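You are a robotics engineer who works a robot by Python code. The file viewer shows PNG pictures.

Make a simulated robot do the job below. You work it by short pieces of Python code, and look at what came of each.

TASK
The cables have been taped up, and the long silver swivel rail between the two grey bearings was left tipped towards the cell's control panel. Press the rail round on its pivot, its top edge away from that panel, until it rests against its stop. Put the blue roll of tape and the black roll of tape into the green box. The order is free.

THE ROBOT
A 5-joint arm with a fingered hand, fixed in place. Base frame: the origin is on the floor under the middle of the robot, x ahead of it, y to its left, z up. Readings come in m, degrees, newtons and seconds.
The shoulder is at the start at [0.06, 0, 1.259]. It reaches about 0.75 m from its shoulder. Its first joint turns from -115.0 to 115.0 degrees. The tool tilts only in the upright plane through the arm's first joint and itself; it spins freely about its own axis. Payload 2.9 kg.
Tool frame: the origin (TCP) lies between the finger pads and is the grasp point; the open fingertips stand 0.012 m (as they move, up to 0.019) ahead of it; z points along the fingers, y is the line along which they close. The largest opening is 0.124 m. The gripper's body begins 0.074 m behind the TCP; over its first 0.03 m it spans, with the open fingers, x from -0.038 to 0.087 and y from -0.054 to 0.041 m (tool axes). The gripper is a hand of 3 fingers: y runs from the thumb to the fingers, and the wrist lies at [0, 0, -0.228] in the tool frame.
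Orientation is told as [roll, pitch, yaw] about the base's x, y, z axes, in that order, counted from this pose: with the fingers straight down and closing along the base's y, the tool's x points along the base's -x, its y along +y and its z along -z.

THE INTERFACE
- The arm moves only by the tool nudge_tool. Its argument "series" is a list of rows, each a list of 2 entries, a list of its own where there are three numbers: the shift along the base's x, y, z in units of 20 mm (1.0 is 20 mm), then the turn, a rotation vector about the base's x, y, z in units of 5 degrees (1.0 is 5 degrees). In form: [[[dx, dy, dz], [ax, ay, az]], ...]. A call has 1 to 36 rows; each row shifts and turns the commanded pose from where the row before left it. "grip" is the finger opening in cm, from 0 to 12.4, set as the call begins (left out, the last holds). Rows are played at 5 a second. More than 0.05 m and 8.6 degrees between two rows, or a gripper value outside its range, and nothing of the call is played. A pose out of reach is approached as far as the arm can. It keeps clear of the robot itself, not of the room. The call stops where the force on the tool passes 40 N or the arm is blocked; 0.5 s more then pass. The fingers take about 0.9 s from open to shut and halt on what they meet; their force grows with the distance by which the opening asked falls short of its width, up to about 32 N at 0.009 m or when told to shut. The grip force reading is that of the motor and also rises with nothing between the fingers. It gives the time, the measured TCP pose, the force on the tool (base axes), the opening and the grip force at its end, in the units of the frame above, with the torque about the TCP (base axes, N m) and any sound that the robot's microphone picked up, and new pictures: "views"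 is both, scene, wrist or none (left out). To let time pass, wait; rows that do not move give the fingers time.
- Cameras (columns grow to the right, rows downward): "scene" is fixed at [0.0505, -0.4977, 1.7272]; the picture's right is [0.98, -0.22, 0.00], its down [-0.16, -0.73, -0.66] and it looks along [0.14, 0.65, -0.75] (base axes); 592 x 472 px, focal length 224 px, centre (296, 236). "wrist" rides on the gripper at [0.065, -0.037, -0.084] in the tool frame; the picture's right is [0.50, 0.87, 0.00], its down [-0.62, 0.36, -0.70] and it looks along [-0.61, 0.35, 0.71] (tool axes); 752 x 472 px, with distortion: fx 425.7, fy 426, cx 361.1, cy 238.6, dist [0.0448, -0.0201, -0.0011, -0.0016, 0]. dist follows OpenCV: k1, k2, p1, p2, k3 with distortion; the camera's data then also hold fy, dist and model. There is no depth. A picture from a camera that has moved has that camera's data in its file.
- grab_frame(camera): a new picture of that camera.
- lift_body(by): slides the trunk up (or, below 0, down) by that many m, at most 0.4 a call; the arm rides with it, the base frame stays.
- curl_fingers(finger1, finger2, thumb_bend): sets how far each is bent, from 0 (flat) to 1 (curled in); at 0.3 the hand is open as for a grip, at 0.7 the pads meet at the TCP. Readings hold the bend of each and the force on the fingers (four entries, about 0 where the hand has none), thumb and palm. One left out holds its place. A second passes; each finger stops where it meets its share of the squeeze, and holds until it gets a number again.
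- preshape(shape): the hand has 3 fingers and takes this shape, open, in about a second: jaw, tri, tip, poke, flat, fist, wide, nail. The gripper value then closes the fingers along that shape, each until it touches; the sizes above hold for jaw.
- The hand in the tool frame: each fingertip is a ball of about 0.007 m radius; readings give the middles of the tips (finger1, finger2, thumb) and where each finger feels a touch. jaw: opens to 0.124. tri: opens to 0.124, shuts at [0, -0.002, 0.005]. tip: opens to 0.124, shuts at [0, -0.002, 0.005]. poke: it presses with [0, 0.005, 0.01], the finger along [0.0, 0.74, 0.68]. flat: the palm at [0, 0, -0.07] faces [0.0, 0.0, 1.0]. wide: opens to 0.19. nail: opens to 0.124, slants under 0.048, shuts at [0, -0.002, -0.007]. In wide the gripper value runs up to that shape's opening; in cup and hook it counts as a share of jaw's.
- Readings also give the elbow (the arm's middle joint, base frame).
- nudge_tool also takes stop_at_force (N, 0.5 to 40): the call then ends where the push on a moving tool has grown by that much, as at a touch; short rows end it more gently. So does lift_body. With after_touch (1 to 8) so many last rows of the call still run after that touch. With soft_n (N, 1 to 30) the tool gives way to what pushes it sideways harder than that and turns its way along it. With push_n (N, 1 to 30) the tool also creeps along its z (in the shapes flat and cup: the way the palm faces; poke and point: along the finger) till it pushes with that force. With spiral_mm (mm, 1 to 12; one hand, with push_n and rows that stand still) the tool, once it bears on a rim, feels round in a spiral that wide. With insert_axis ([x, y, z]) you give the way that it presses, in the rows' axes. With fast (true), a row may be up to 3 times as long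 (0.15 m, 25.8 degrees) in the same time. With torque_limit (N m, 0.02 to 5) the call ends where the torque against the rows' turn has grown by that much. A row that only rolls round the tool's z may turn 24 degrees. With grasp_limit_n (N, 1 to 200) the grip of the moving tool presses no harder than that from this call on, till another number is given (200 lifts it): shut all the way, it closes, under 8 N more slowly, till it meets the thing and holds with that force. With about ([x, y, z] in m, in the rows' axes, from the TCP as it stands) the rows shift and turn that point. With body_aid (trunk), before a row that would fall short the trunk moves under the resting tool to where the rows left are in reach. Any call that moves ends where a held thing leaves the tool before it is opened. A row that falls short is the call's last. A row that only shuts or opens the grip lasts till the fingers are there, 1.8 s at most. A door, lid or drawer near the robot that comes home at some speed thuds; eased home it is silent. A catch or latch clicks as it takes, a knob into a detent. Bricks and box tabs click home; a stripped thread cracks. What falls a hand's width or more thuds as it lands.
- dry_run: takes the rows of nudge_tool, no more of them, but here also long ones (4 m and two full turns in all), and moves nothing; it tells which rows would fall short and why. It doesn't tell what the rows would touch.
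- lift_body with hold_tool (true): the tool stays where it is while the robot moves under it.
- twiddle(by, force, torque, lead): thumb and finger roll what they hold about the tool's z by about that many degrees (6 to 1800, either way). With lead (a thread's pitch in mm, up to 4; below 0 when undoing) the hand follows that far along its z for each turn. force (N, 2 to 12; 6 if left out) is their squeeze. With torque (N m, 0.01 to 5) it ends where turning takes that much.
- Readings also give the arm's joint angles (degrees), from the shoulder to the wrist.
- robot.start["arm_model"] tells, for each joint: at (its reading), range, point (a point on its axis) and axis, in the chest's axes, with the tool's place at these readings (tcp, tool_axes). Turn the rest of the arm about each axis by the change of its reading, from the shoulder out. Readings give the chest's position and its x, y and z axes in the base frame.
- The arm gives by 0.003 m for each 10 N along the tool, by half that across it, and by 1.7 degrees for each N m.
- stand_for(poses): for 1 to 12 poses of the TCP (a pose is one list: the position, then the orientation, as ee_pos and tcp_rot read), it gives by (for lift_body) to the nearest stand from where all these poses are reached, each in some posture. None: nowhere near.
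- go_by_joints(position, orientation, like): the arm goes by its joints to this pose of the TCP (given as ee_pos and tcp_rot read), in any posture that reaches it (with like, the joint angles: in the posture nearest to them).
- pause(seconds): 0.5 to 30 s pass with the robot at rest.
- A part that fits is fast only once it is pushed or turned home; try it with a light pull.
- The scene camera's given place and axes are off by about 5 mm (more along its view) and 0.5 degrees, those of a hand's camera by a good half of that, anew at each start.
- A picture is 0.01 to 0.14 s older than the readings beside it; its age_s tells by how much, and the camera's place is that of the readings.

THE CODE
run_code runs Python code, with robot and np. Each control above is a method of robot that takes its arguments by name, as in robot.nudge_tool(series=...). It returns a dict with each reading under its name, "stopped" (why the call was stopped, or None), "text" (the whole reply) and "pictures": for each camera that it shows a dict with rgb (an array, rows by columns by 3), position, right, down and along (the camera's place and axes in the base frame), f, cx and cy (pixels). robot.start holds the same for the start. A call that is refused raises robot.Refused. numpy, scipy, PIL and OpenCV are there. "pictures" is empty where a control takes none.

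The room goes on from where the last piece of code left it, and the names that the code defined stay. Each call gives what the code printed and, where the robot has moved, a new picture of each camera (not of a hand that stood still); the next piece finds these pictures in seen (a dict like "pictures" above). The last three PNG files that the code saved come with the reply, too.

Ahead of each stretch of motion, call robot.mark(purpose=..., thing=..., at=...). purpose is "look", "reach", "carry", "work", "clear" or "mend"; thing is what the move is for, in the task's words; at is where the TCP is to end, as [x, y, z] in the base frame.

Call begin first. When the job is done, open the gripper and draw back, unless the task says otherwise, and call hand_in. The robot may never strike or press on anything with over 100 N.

Request:
begin()

```text
The code runs in /workdir/runs/start0.
t: 0.0
ee_pos: [0.3457, 0.1706, 1.3287]
tcp_rot: [-0.1, 0.1, 0.0]
ft_force: [-0.3, -0.3, 0.6]
ft_torque: [0.0, 0.01, 0.0]
gripper_width: 0.124
finger_force: 0.0
shape: jaw
bend: [0.3, 0.3, 0.3]
finger forces: [0.0, 0.1, 0.1, 0.1, 0.0, 0.0]
fingertips: [[0.0592, 0.0341, 0.0049], [-0.0577, 0.0337, 0.0048], [0.0002, -0.0692, 0.0046]]
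joint angles: [-30.3, 14.0, 0.0, 79.0, 0.0, 87.0, -59.6]
elbow: [0.1492, 0.0514, 1.5371]
trunk travel left (down, up): [-0.8, 0.19]
chest position: [-0.0001, 0.0021, 1.2581]
chest axes: [[1.0, -0.0004, -0.0001], [0.0004, 1.0, -0.0017], [0.0001, 0.0017, 1.0]]
at 0 s; pictures: scene, wrist
```

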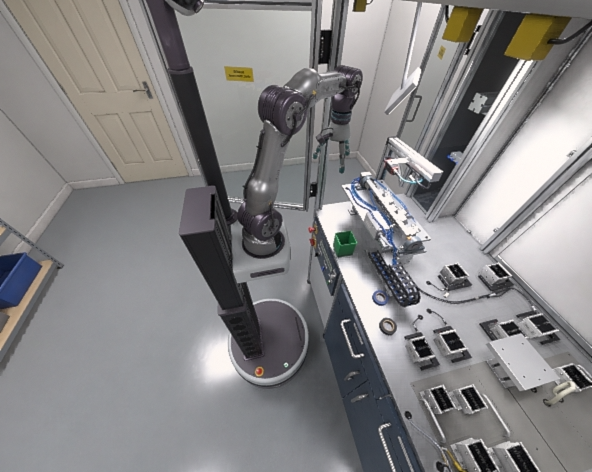

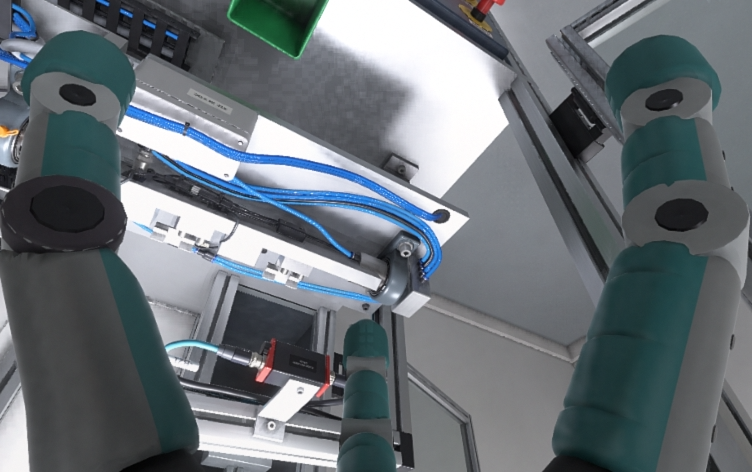

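```python
from PIL import Image
import cv2, json
s=robot.start
for k,v in s.items():
    if k!='pictures': print(k, v)
for c,p in s['pictures'].items():
    print(c,{k:(v if k!='rgb' else v.shape) for k,v in p.items()})
sc=s['pictures']['scene']['rgb']
def crop(img,x0,y0,x1,y1,k,name):
    im=cv2.resize(np.ascontiguousarray(img[y0:y1,x0:x1]),None,fx=k,fy=k,interpolation=cv2.INTER_CUBIC)
    Image.fromarray(im).save(name)
crop(sc,300,120,480,290,6,'a.png')
crop(sc,300,220,480,370,6,'b.png')
crop(s['pictures']['wrist']['rgb'],0,0,560,472,2,'c.png')
```

```text
stopped None
text t: 0.0
ee_pos: [0.3457, 0.1706, 1.3287]
tcp_rot: [-0.1, 0.1, 0.0]
ft_force: [-0.3, -0.3, 0.6]
ft_torque: [0.0, 0.01, 0.0]
gripper_width: 0.124
finger_force: 0.0
shape: jaw
bend: [0.3, 0.3, 0.3]
finger forces: [0.0, 0.1, 0.1, 0.1, 0.0, 0.0]
fingertips: [[0.0592, 0.0341, 0.0049], [-0.0577, 0.0337, 0.0048], [0.0002, -0.0692, 0.0046]]
joint angles: [-30.3, 14.0, 0.0, 79.0, 0.0, 87.0, -59.6]
elbow: [0.1492, 0.0514, 1.5371]
trunk travel left (down, up): [-0.8, 0.19]
chest position: [-0.0001, 0.0021, 1.2581]
chest axes: [[1.0, -0.0004, -0.0001], [0.0004, 1.0, -0.0017], [0.0001, 0.0017, 1.0]]
t 0.0
ee_pos [0.3457, 0.1706, 1.3287]
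tcp_rot [-0.1, 0.1, 0.0]
ft_force [-0.3, -0.3, 0.6]
ft_torque [0.0, 0.01, 0.0]
gripper_width 0.124
finger_force 0.0
shape jaw
bend [0.3, 0.3, 0.3]
finger forces [0.0, 0.1, 0.1, 0.1, 0.0, 0.0]
fingertips [[0.0592, 0.0341, 0.0049], [-0.0577, 0.0337, 0.0048], [0.0002, -0.0692, 0.0046]]
joint angles [-30.3, 14.0, 0.0, 79.0, 0.0, 87.0, -59.6]
elbow [0.1492, 0.0514, 1.5371]
trunk travel left (down, up) [-0.8, 0.19]
chest position [-0.0001, 0.0021, 1.2581]
chest axes [[1.0, -0.0004, -0.0001], [0.0004, 1.0, -0.0017], [0.0001, 0.0017, 1.0]]
arm_model {'at': [-30.33, 13.99, 0.0, 78.99, 0.0, 87.01, -59.64], 'range': [[-112.0, 112.0], [-18.0, 155.0], [0.0, 0.0], [2.0, 147.0], [0.0, 0.0], [-115.0, 115.0], [-172.0, 172.0]], 'point': [[0.0598, -0.0019, -0.0999], [0.0598, -0.0021, 0.0001], [0.0782, 0.0085, 0.0857], [0.1487, 0.0494, 0.2773], [0.2126, 0.0868, 0.3066], [0.3452, 0.1643, 0.2987], [0.3452, 0.1645, 0.2287]], 'axis': [[0.0001, 0.0017, -1.0], [-0.505, 0.8631, 0.0014], [0.0, 0.0, 0.0], [-0.505, 0.8631, 0.0014], [0.0, 0.0, 0.0], [-0.505, 0.8631, 0.0014], [0.0003, 0.0018, -1.0]], 'slides': [False, False, False, False, False, False, False], 'tcp': [0.3452, 0.1648, 0.0705], 'tool_axes': [[-1.0, 0.0005, -0.0003], [0.0004, 1.0, 0.0018], [0.0003, 0.0018, -1.0]]}
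scene {'position': array([ 0.0505, -0.4977,  1.7272]), 'right': array([ 0.9759, -0.2183,  0.    ]), 'down': array([-0.1638, -0.7323, -0.661 ]), 'along': array([ 0.1443,  0.6451, -0.7503]), 'f': 223.5, 'cx': 296.0, 'cy': 236.0, 'age_s': 0.099, 'rgb': (472, 592, 3)}
wrist {'position': array([0.279 , 0.1317, 1.4127]), 'right': array([-0.5007,  0.8657, -0.0013]), 'down': array([0.6161, 0.3573, 0.7019]), 'along': array([ 0.608 ,  0.3507, -0.7123]), 'f': 425.7, 'cx': 361.1, 'cy': 238.6, 'fy': 426.0, 'dist': array([ 0.0448, -0.0201, -0.0011, -0.0016,  0.    ]), 'model': 'radial', 'age_s': 0.111, 'rgb': (472, 752, 3)}
at 0 s; pictures: a.png, b.png, c.png
```

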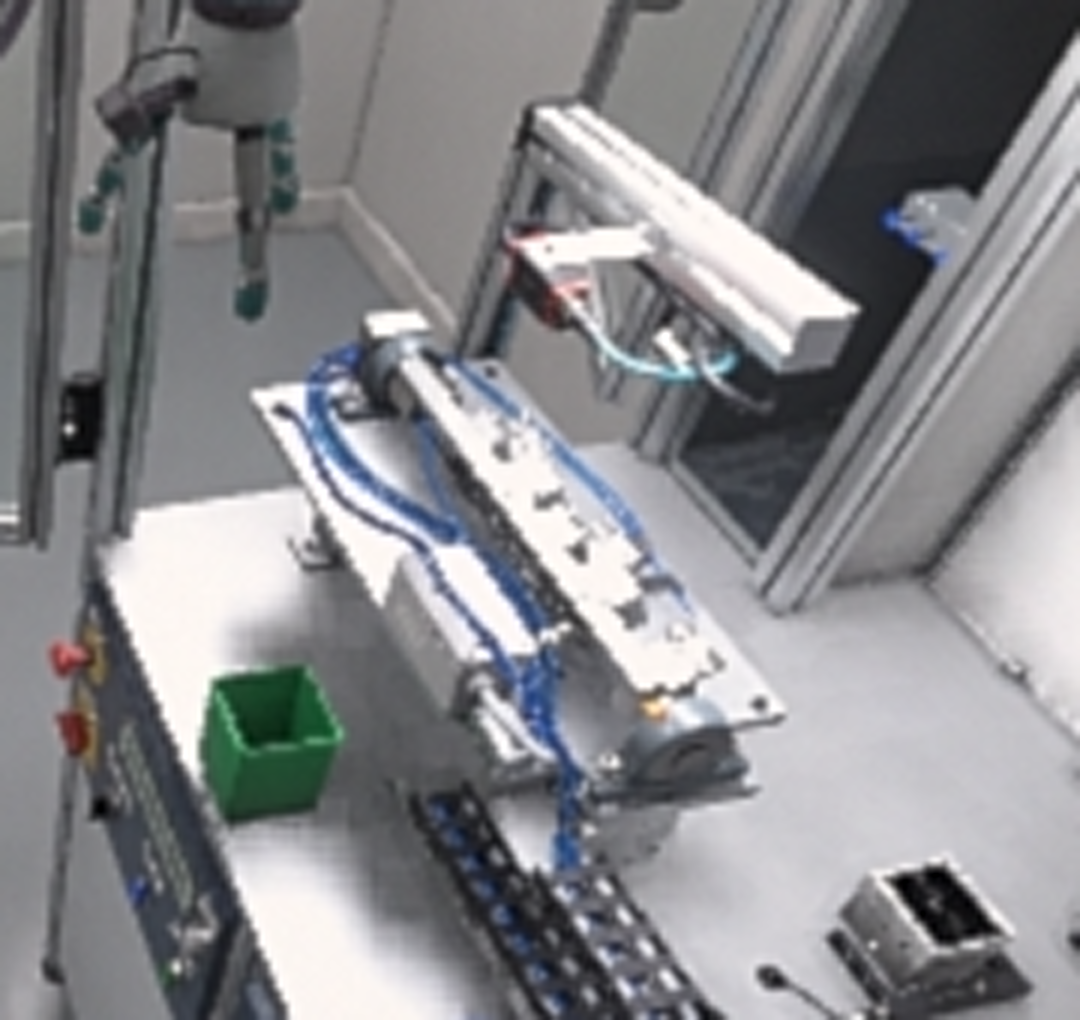

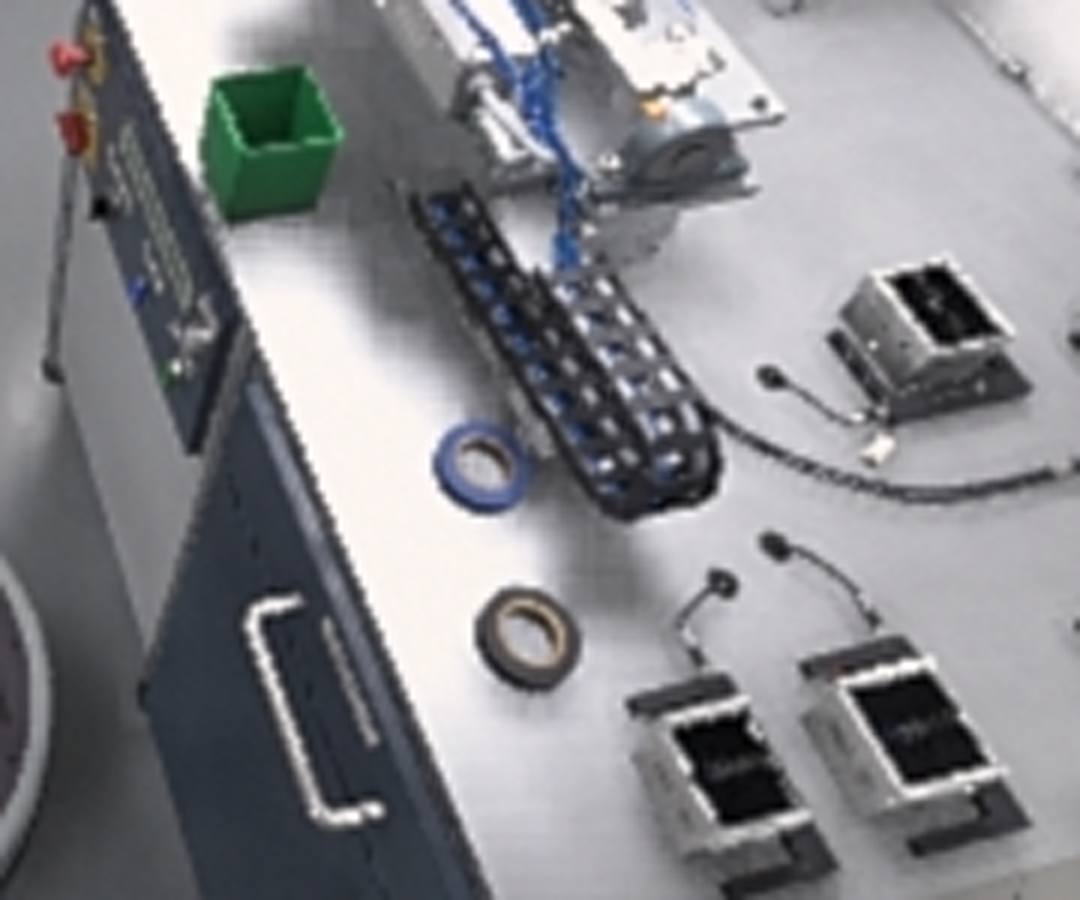

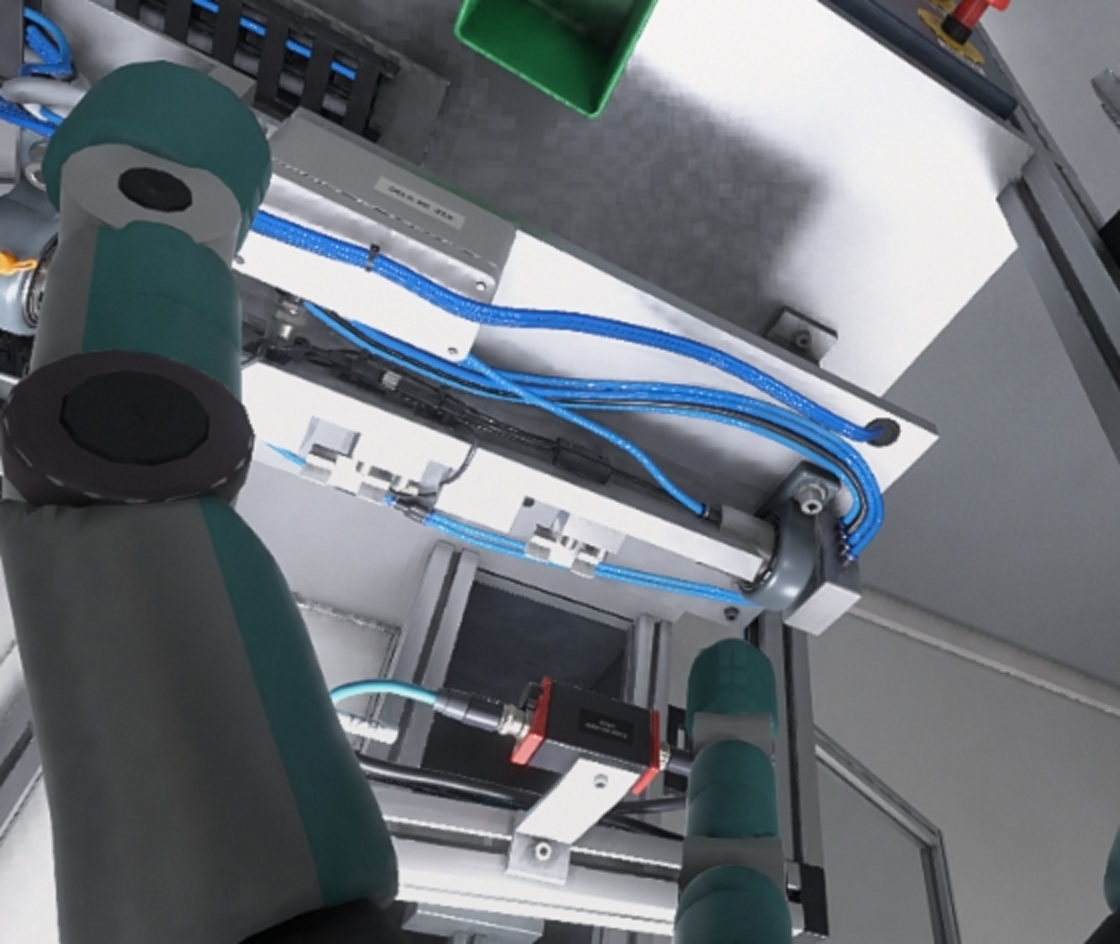

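```python
from scipy.spatial.transform import Rotation as Rot
def ray(p,u,v):
    if 'dist' in p:
        K=np.array([[p['f'],0,p['cx']],[0,p.get('fy',p['f']),p['cy']],[0,0,1]])
        x,y=cv2.undistortPoints(np.array([[[u,v]]],float),K,np.array(p['dist']))[0,0]
    else:
        x,y=(u-p['cx'])/p['f'],(v-p['cy'])/p['f']
    d=x*np.array(p['right'])+y*np.array(p['down'])+np.array(p['along'])
    return np.array(p['position']),d/np.linalg.norm(d)
def proj(p,X):
    X=np.atleast_2d(X)-np.array(p['position'])
    c=np.stack([X@p['right'],X@p['down'],X@p['along']],1)
    x,y=c[:,0]/c[:,2],c[:,1]/c[:,2]
    if 'dist' in p:
        k1,k2,p1,p2,k3=p['dist']; r2=x*x+y*y; g=1+k1*r2+k2*r2*r2+k3*r2**3
        x,y=x*g+2*p1*x*y+p2*(r2+2*x*x), y*g+p1*(r2+2*y*y)+2*p2*x*y
    return np.stack([p['f']*x+p['cx'],p.get('fy',p['f'])*y+p['cy']],1)
def onz(p,u,v,z):
    o,d=ray(p,u,v); return o+d*(z-o[2])/d[2]
def tri(*obs):
    A=np.zeros((3,3));b=np.zeros(3);rs=[]
    for p,u,v in obs:
        o,d=ray(p,u,v);M=np.eye(3)-np.outer(d,d);A+=M;b+=M@o;rs.append((o,d))
    X=np.linalg.solve(A,b)
    return X.round(4),[round(float(np.linalg.norm(np.cross(X-o,d))),4) for o,d in rs]
def zoom(p,x0,y0,x1,y1,k,name,step=10,gam=1.0,pts=None):
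    img=p['rgb'] if isinstance(p,dict) else p
    im=cv2.resize(np.ascontiguousarray(img[y0:y1,x0:x1]),None,fx=k,fy=k,interpolation=cv2.INTER_CUBIC)
    if gam!=1: im=(255*(im/255.)**gam).astype(np.uint8)
    for x in range((x0//step+1)*step,x1,step):
        X=int((x-x0+.5)*k); cv2.line(im,(X,0),(X,8),(255,0,0),1); cv2.putText(im,str(x),(X-12,20),0,0.4,(255,0,0),1)
    for y in range((y0//step+1)*step,y1,step):
        Y=int((y-y0+.5)*k); cv2.line(im,(0,Y),(8,Y),(255,0,0),1); cv2.putText(im,str(y),(10,Y+4),0,0.4,(255,0,0),1)
    if pts is not None:
        for u,v in pts: cv2.circle(im,(int((u-x0+.5)*k),int((v-y0+.5)*k)),3,(255,0,255),-1)
    Image.fromarray(im).save(name)
S0=s['pictures']['scene'];W0=s['pictures']['wrist']
# average several scene frames to cut the grain
fr=[robot.grab_frame(camera='scene') for i in range(6)]
print(fr[0].keys())
Sa=dict(S0); Sa['rgb']=np.mean([f['pictures']['scene']['rgb'] for f in fr]+[S0['rgb']],0).astype(np.uint8)
fr=[robot.grab_frame(camera='wrist') for i in range(4)]
Wa=dict(W0); Wa['rgb']=np.mean([f['pictures']['wrist']['rgb'] for f in fr]+[W0['rgb']],0).astype(np.uint8)
zoom(Sa,335,160,440,270,10,'a.png',gam=1.8)
zoom(Wa,240,140,490,340,5,'b.png',step=20,gam=1.5)
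zoom(Wa,90,100,340,320,5,'c.png',step=20,gam=1.5)
```

```text
dict_keys(['stopped', 'text', 'taken', 'pictures'])
at 0 s; pictures: a.png, b.png, c.png
```

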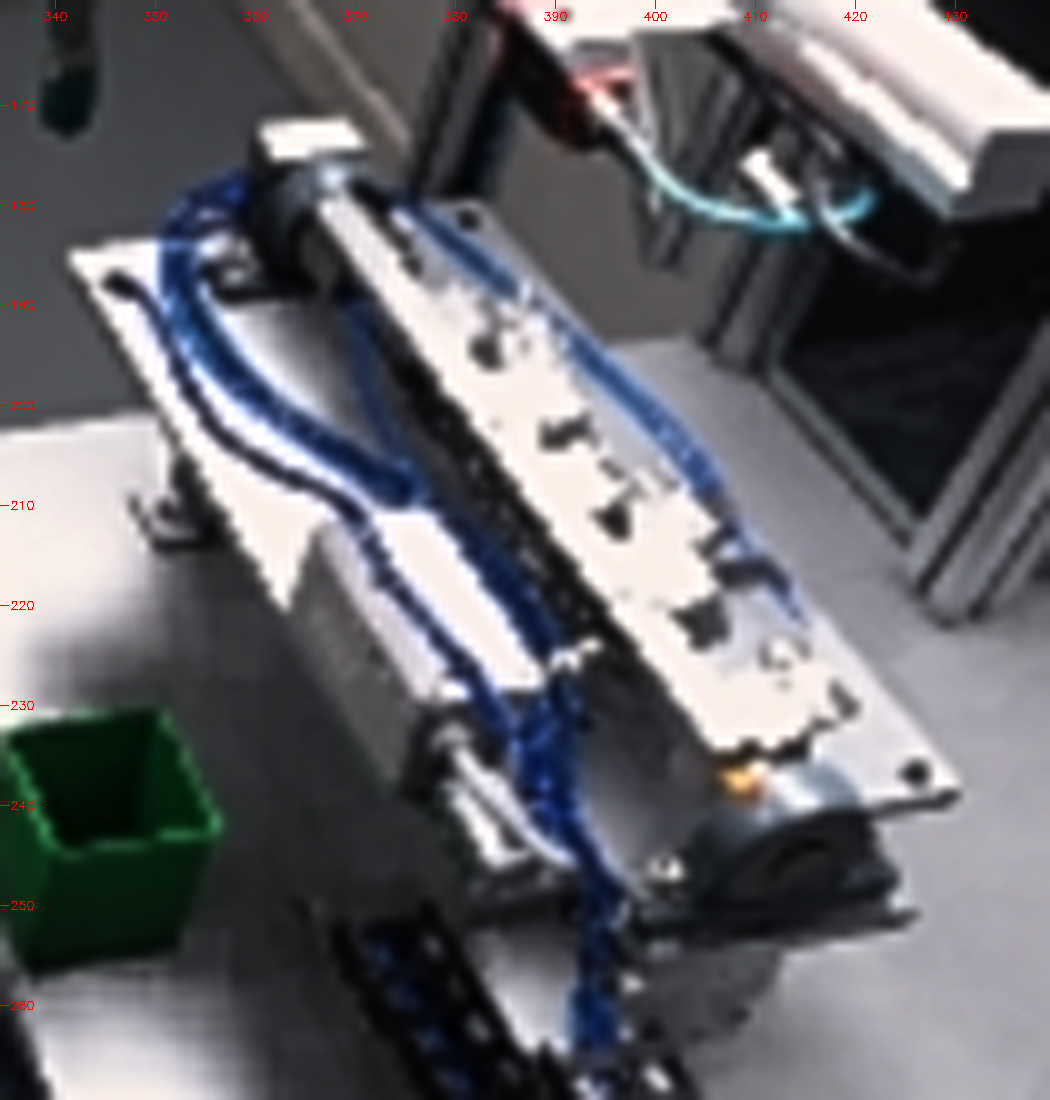

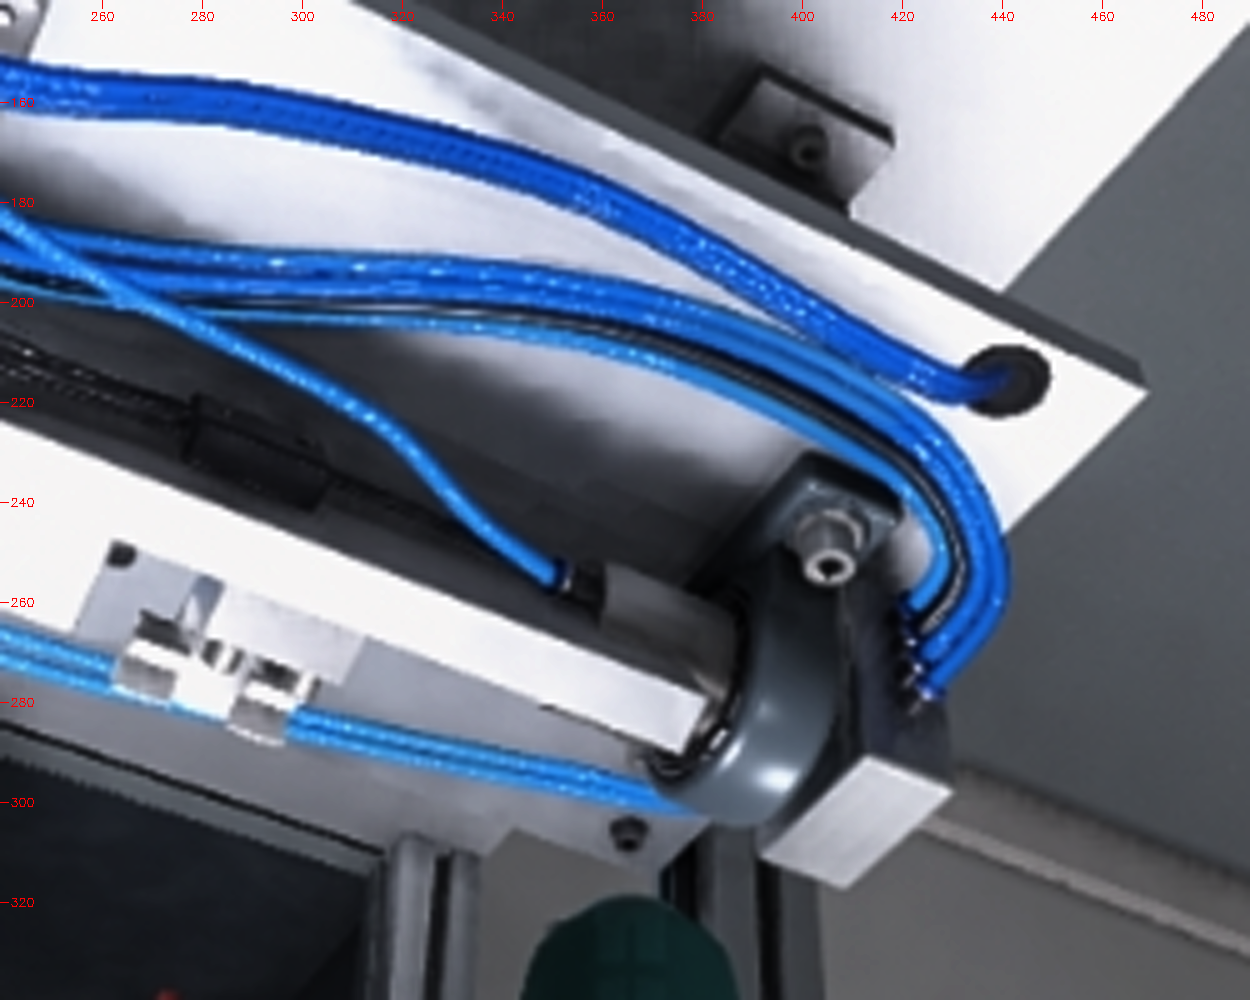

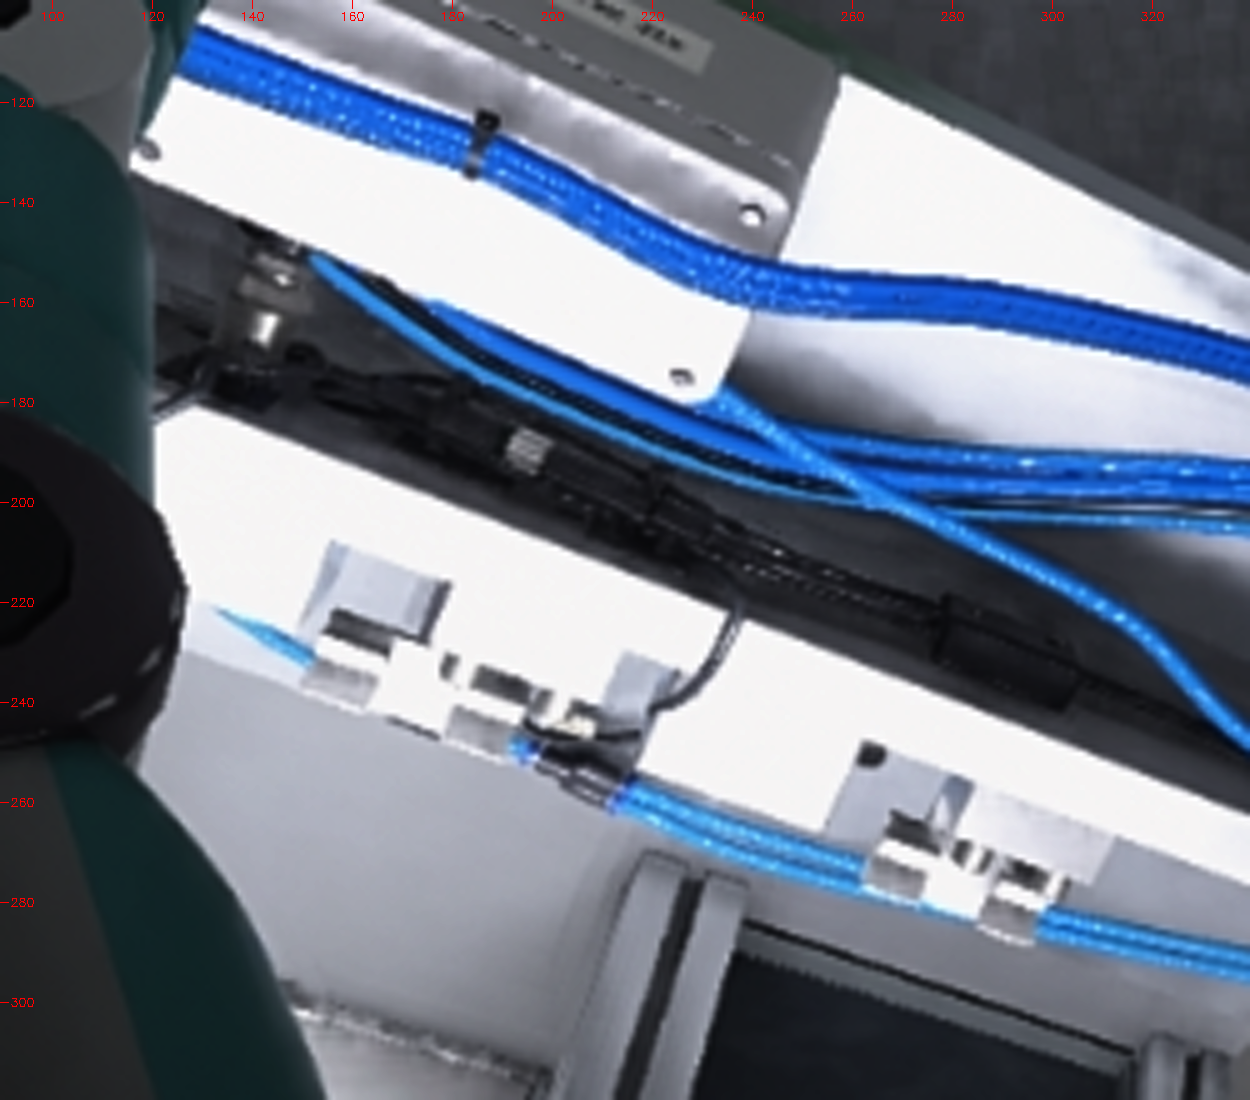

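```python
for n,a,b in [('plate corner',(341.3,184.8),(468.5,218)),('hole',(346,187.7),(440.5,215.5)),
 ('blk near -y',(361.5,175),(412.5,291)),('blk near +y',(360.5,171.6),(429.5,298)),('blk far +y',(369,171.5),(408.5,317)),('blk far -y',(371,174.5),(391.5,310)),
 ('bolt far',(381.2,181.3),(365,306.3)),('box +x+y',(350.5,230.5),(298,58)),('box +x-y',(356.3,242),(228,17)),('foot bolt',(351.5,210.5),(401,169)),
 ('rail end near',(366,180.3),(381.5,278.5)),('rail end far',(368.5,179),(376,290)),('orange',(408.5,237.5),(8,131)),('jbox corner',(366.5,211.8),(247,140)),('jbox corner2',(377,210.5),(232,180)),
 ('cam red',(386,160),(318,396)),('bench corner',(317,211),(510,65)),('estop',(310.5,229.5),(490,3))]:
    print(n,tri((Sa,*a),(Wa,*b)))
zoom(Wa,0,0,250,250,5,'a.png',step=20,gam=1.0)
zoom(Wa,150,280,450,472,4,'b.png',step=20,gam=1.0)
zoom(Sa,370,120,470,220,10,'c.png',gam=1.5)
```

```text
plate corner (array([0.5136, 0.4262, 1.0108]), [0.0076, 0.0076])
hole (array([0.5245, 0.3893, 1.0167]), [0.0071, 0.0071])
blk near -y (array([0.5895, 0.3826, 1.091 ]), [0.007, 0.007])
blk near +y (array([0.5952, 0.4114, 1.0895]), [0.0046, 0.0046])
blk far +y (array([0.647 , 0.4164, 1.082 ]), [0.0063, 0.0063])
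blk far -y (array([0.6459, 0.3894, 1.0814]), [0.0064, 0.0064])
bolt far (array([0.7239, 0.3959, 1.0236]), [0.0062, 0.0062])
box +x+y (array([0.4772, 0.1678, 0.9273]), [0.0052, 0.0052])
box +x-y (array([0.473 , 0.0886, 0.9336]), [0.0053, 0.0053])
foot bolt (array([0.5887, 0.3879, 0.8436]), [0.0065, 0.0065])
rail end near (array([0.5988, 0.3455, 1.0821]), [0.006, 0.006])
rail end far (array([0.6103, 0.3445, 1.0901]), [0.0073, 0.0073])
orange (array([ 0.6056, -0.0356,  1.0724]), [0.0036, 0.0036])
jbox corner (array([0.5156, 0.147 , 1.0617]), [0.0036, 0.0036])
jbox corner2 (array([0.5686, 0.1493, 1.0584]), [0.0049, 0.0049])
cam red (array([0.6264, 0.285 , 1.226 ]), [0.0081, 0.0081])
bench corner (array([0.3828, 0.4195, 0.8485]), [0.002, 0.002])
estop (array([0.3492, 0.3955, 0.7231]), [0.0075, 0.0075])
at 0 s; pictures: a.png, b.png, c.png
```

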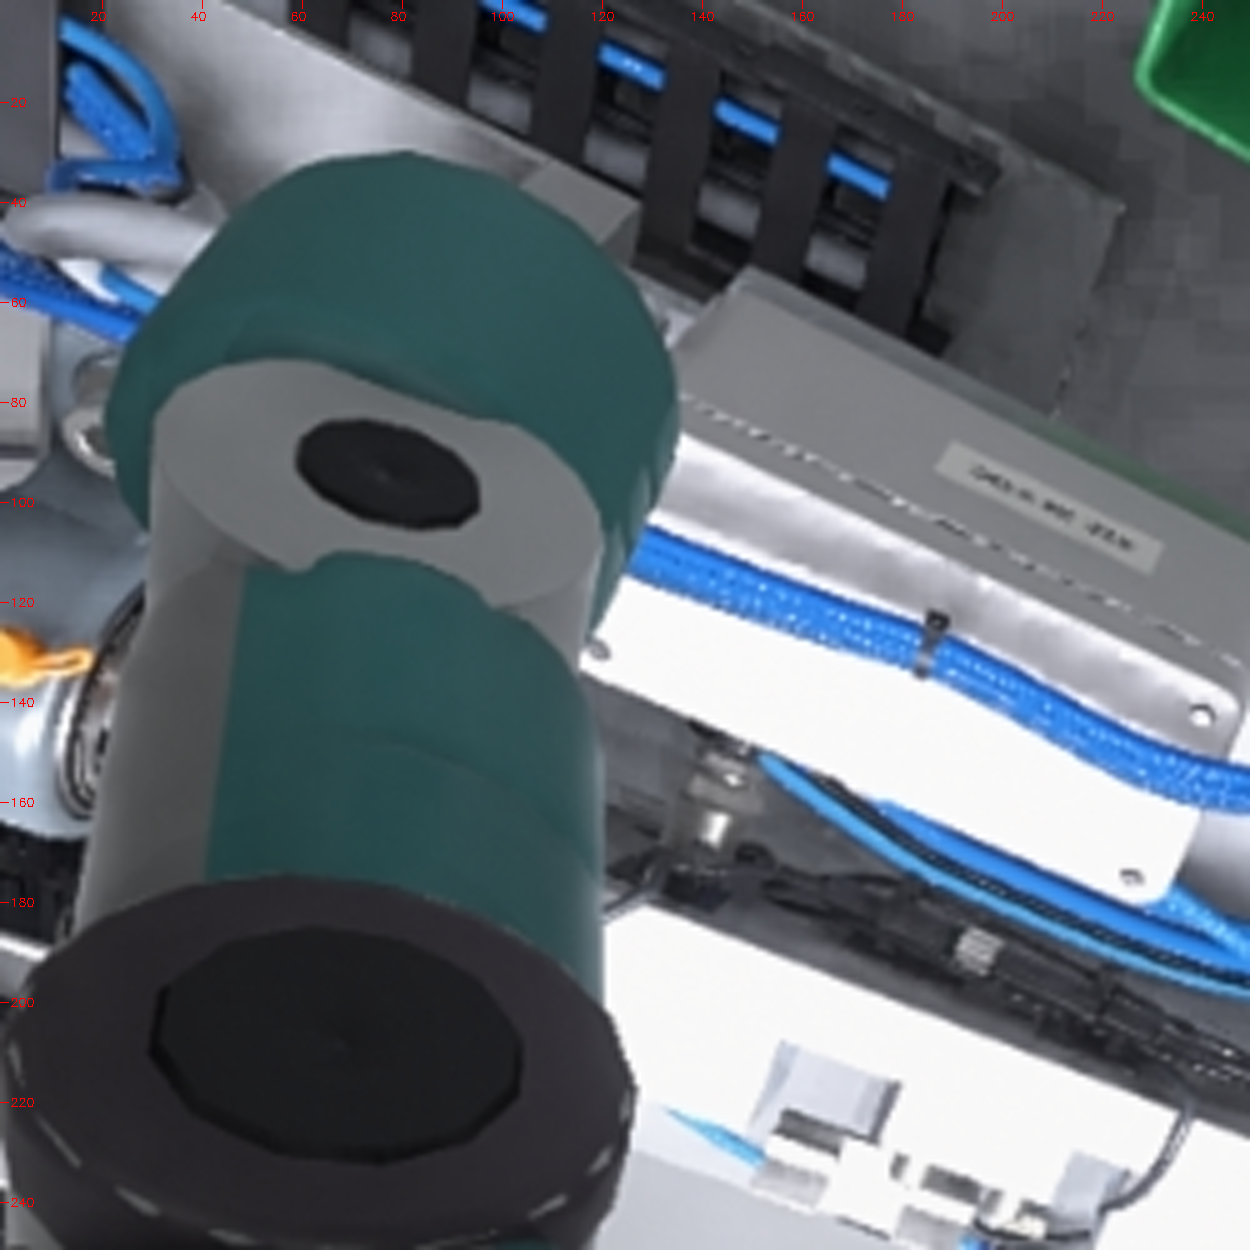

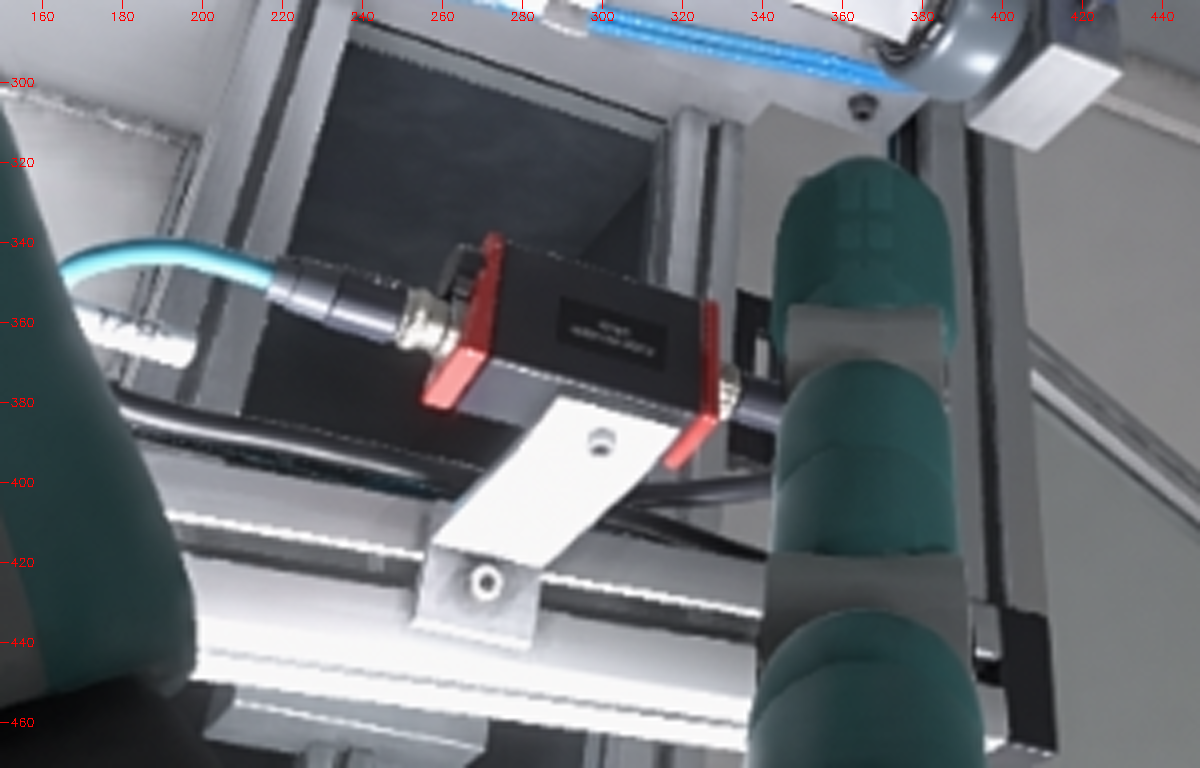

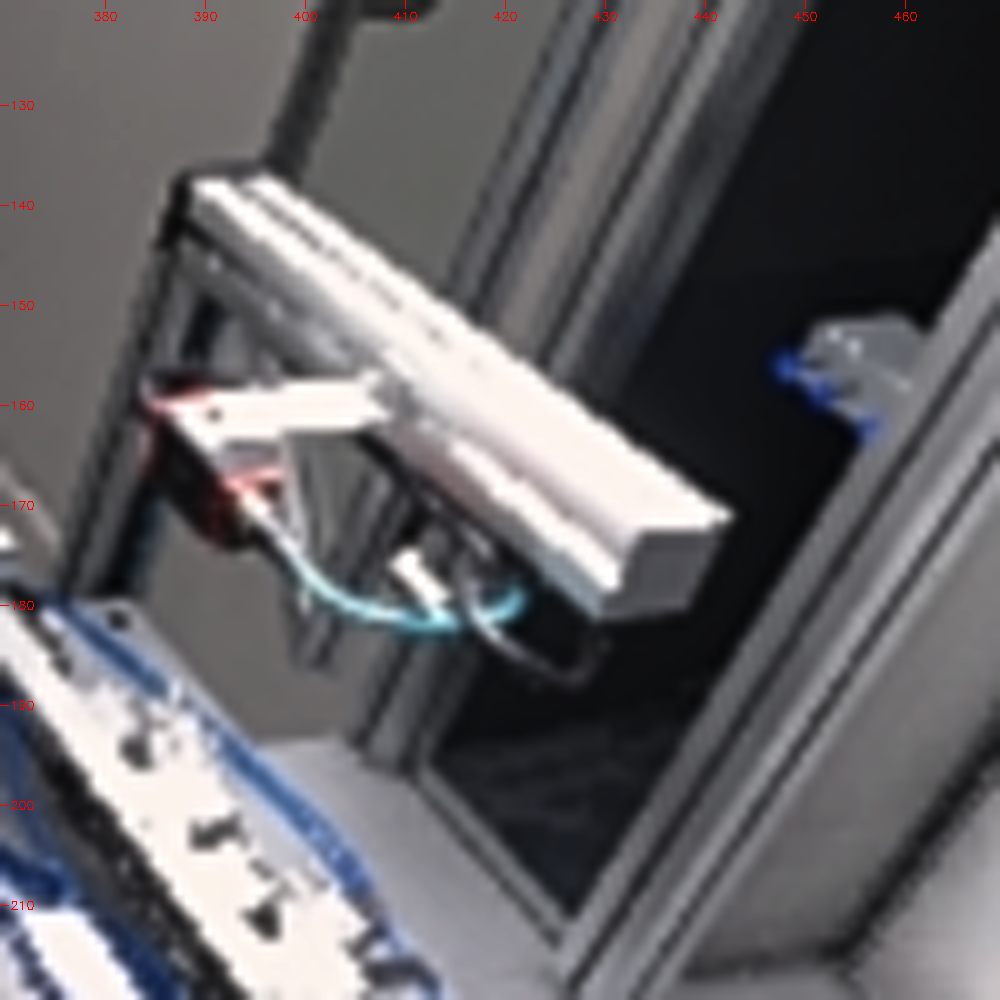

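```python
def Rtool(rpy):
    return Rot.from_euler('xyz',rpy,degrees=True).as_matrix()@np.diag([-1.,1,-1])
def tips(r):
    return np.array(r['ee_pos'])+np.array(r['fingertips'])@Rtool(r['tcp_rot']).T
T=tips(s);print(T);P=proj(Sa,T);print(P)
zoom(Sa,300,110,370,180,14,'a.png',pts=P)
print(proj(Wa,T))
for n,u,v,z in [('blue',380.5,297.3,0.865),('black',388,326,0.865)]:
    print(n,onz(Sa,u,v,z))
zoom(Sa,355,270,425,345,14,'b.png')
zoom(Sa,320,215,380,275,14,'c.png')
```

```text
[[0.28649143 0.2046914  1.32384382]
 [0.40339143 0.20429157 1.32374049]
 [0.34549218 0.10139208 1.32422114]]
[[317.7816486  154.95462414]
 [348.97039422 151.42524871]
 [344.00690079 168.56900083]]
[[636.54803635  91.56908216]
 [362.81127251 342.74745947]
 [ 82.56426991  88.58303675]]
blue [ 0.48395202 -0.16292827  0.865     ]
black [ 0.45769341 -0.2768605   0.865     ]
at 0 s; pictures: a.png, b.png, c.png
```

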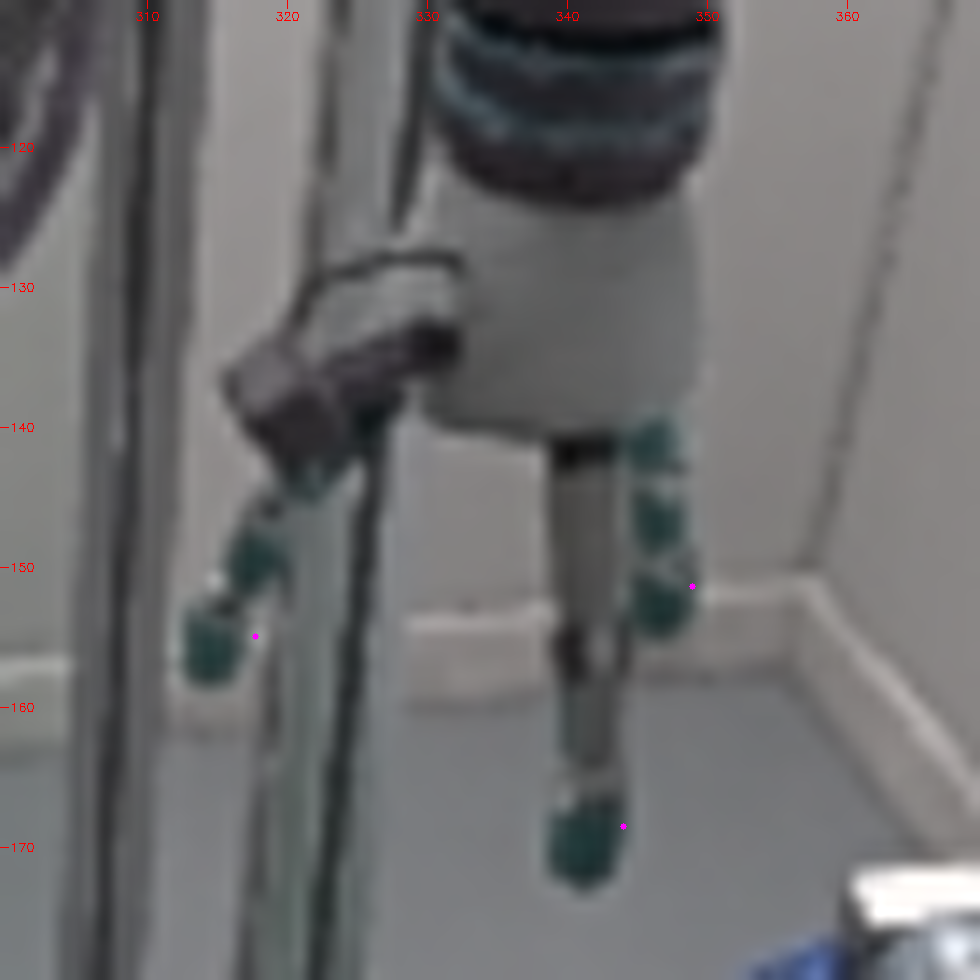

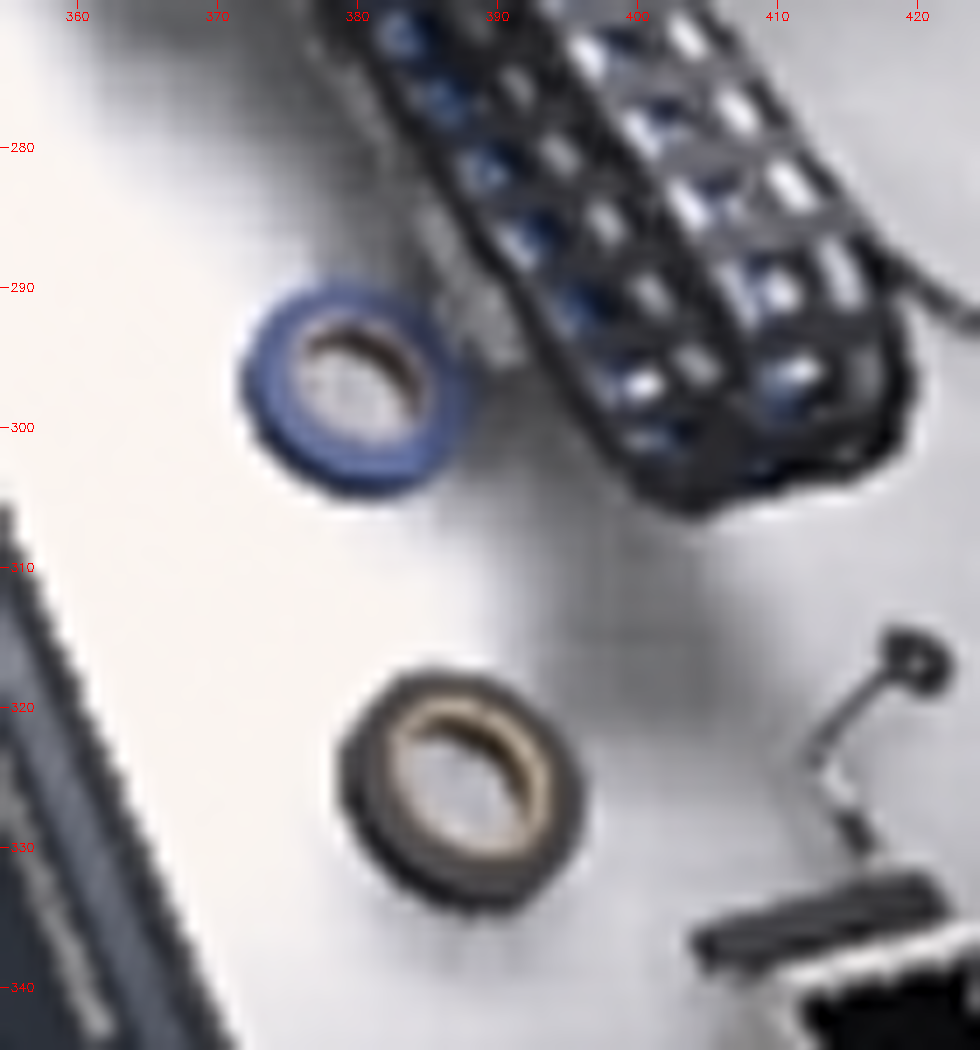

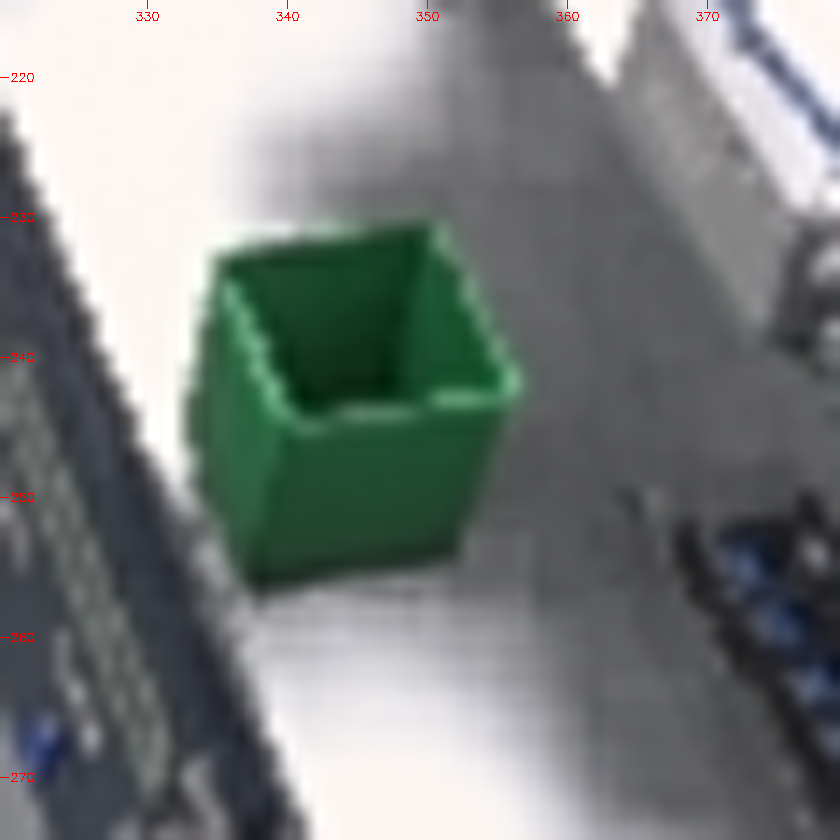

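```python
from scipy.optimize import least_squares
def corr(p,x):
    q=dict(p); M=np.stack([p['right'],p['down'],p['along']],1)
    M2=M@Rot.from_rotvec(x[:3]).as_matrix()
    q['right'],q['down'],q['along']=M2.T; q['position']=np.array(p['position'])+M@x[3:6]
    return q
CAL=np.zeros(12)
def C(p): return corr(p,CAL[6:] if 'dist' in p else CAL[:6])
OBS={};KN=[]
for n,a,b in [('plate corner',(341.3,184.8),(468.5,218)),('hole',(346,187.7),(440.5,215.5)),
 ('blk near -y',(361.5,175),(412.5,291)),('blk near +y',(360.5,171.6),(429.5,298)),('blk far +y',(369,171.5),(408.5,317)),('blk far -y',(371,174.5),(391.5,310)),
 ('bolt far',(381.2,181.3),(365,306.3)),('box +x+y',(350.5,230.5),(298,57)),('box +x-y',(356.3,242),(228,16)),('foot bolt',(351.5,210.5),(401,169)),
 ('rail end near',(366,180.3),(381.5,278.5)),('jbox corner',(366.5,211.8),(247,140)),('camscrew',(390.8,161),(299.5,389.5))]:
    OBS[n]=[(Sa,*a),(Wa,*b)]
KN+= [(Sa,T[0],314.6,156.7),(Sa,T[1],346.5,153.2),(Sa,T[2],341.2,170.7)]
def BA(verbose=True):
    global CAL,PT
    names=list(OBS); X0=np.concatenate([CAL]+[tri(*[(C(p),u,v) for p,u,v in OBS[n]])[0] for n in names])
    sig=np.array([.007]*3+[.004,.004,.007]+[.004]*3+[.0025]*3)
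    def f(x):
        r=[x[:12]/sig]
        cc=lambda p: corr(p,x[6:12] if 'dist' in p else x[:6])
        for p,X,u,v in KN: r.append((proj(cc(p),X)[0]-[u,v])/(1.5 if 'dist' in p else .5))
        for i,n in enumerate(names):
            for p,u,v in OBS[n]: r.append((proj(cc(p),x[12+3*i:15+3*i])[0]-[u,v])/(1.0 if 'dist' in p else .5))
        return np.concatenate(r)
    o=least_squares(f,X0,loss='soft_l1',x_scale=0.01); CAL=o.x[:12]
    PT={n:o.x[12+3*i:15+3*i] for i,n in enumerate(names)}
    if verbose:
        print('cal',CAL.round(4),'cost',o.cost)
        for n in names: print(n,PT[n].round(4),[np.round(proj(C(p),PT[n])[0]-[u,v],1).tolist() for p,u,v in OBS[n]])
BA()
S=C(Sa)
for z in (0.85,0.86,0.87):
  print(z,'blue',onz(S,380.1,296.6,z).round(4),'black',onz(S,387.8,325.2,z).round(4))
zt=(PT['box +x+y'][2]+PT['box +x-y'][2])/2
for u,v in [(335,233),(350.6,230.5),(356.5,242.3),(340.7,245)]: print(onz(S,u,v,zt).round(4))
for z in (.83,.84,.85): print([onz(S,u,v,z).round(4) for u,v in [(337.5,257),(352,254.3)]])
```

```text
cal [ 0.0062  0.0071  0.0052  0.0022 -0.0016  0.0008 -0.0002  0.     -0.0019
 -0.0003  0.0009 -0.    ] cost 4.442206158300189
plate corner [0.5193 0.4242 1.0172] [[0.2, -0.1], [0.1, -0.2]]
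hole [0.5308 0.3889 1.0215] [[0.1, -0.1], [0.1, -0.1]]
blk near -y [0.6049 0.3925 1.0861] [[0.2, -0.3], [0.1, -0.3]]
blk near +y [0.6113 0.4233 1.0819] [[-0.3, 0.4], [-0.1, 0.5]]
blk far +y [0.6668 0.4303 1.0738] [[0.1, -0.1], [0.0, -0.2]]
blk far -y [0.6639 0.4007 1.0748] [[0.1, -0.1], [0.0, -0.2]]
bolt far [0.7423 0.406  1.0169] [[0.0, -0.1], [0.0, -0.1]]
box +x+y [0.4798 0.1661 0.9359] [[-0.1, 0.0], [-0.1, 0.1]]
box +x-y [0.4762 0.0879 0.941 ] [[0.1, -0.0], [0.0, -0.0]]
foot bolt [0.5927 0.3851 0.8521] [[-0.1, 0.0], [-0.0, 0.1]]
rail end near [0.6119 0.3522 1.0787] [[0.0, -0.0], [0.0, -0.0]]
jbox corner [0.5198 0.147  1.065 ] [[-0.6, 0.3], [-0.2, 0.4]]
camscrew [0.6613 0.282  1.216 ] [[-0.1, 0.2], [0.0, 0.2]]
0.85 blue [ 0.5015 -0.1501  0.85  ] black [ 0.4742 -0.2668  0.85  ]
0.86 blue [ 0.4964 -0.154   0.86  ] black [ 0.4694 -0.2694  0.86  ]
0.87 blue [ 0.4913 -0.1579  0.87  ] black [ 0.4646 -0.272   0.87  ]
[0.4005 0.1656 0.9385]
[0.4797 0.1641 0.9385]
[0.4775 0.088  0.9385]
[0.4006 0.0892 0.9385]
[array([0.4054, 0.1004, 0.83  ]), array([0.4821, 0.0999, 0.83  ])]
[array([0.4015, 0.0938, 0.84  ]), array([0.4774, 0.0932, 0.84  ])]
[array([0.3975, 0.0871, 0.85  ]), array([0.4726, 0.0866, 0.85  ])]
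at 0 s; pictures: none, as the robot has not moved
```

```python
def circ(c,r,n=40):
    a=np.linspace(0,2*np.pi,n,endpoint=False); return np.array(c)+r*np.stack([np.cos(a),np.sin(a),0*a],1)
pts=np.concatenate([proj(S,circ([.4964,-.154,.86],r,24)) for r in (.03,.018)]+[proj(S,circ([.4694,-.2694,.86],r,24)) for r in (.03,.018)])
zoom(Sa,355,270,425,345,14,'b.png',pts=pts)
for n,u,v in [('chain tray',390,296),('chain tray2',364,249),('fixture',404,337),('sensor',413,323),('chain low',368.5,252),('chain low end',404,306)]:
    print(n,onz(S,u,v,.845).round(3),onz(S,u,v,.88).round(3))
print('plate -y far corner',onz(S,430.5,238.5,1.017).round(3),'ext',onz(S,426,251,1.017).round(3),onz(S,381,250,1.017).round(3))
print(robot.stand_for(poses=[[.469,-.27,.855,0,0,15],[.495,-.155,.855,0,0,30],[.44,.127,.93,0,0,15],[.44,.127,1.05,0,0,15],[.64,.0,1.11,0,-50,0]]))
```

```text
chain tray [ 0.547 -0.155  0.845] [ 0.527 -0.169  0.88 ]
chain tray2 [0.547 0.108 0.845] [0.527 0.084 0.88 ]
fixture [ 0.515 -0.319  0.845] [ 0.496 -0.326  0.88 ]
sensor [ 0.577 -0.28   0.845] [ 0.557 -0.289  0.88 ]
chain low [0.561 0.085 0.845] [0.54  0.062 0.88 ]
chain low end [ 0.581 -0.209  0.845] [ 0.56 -0.22  0.88]
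plate -y far corner [ 0.749 -0.021  1.017] ext [ 0.69  -0.076  1.017] [ 0.515 -0.03   1.017]
{'stopped': None, 'text': 'by: -0.1', 'by': -0.1, 'pictures': {}}
at 0 s; pictures: scene, wrist, b.png
```

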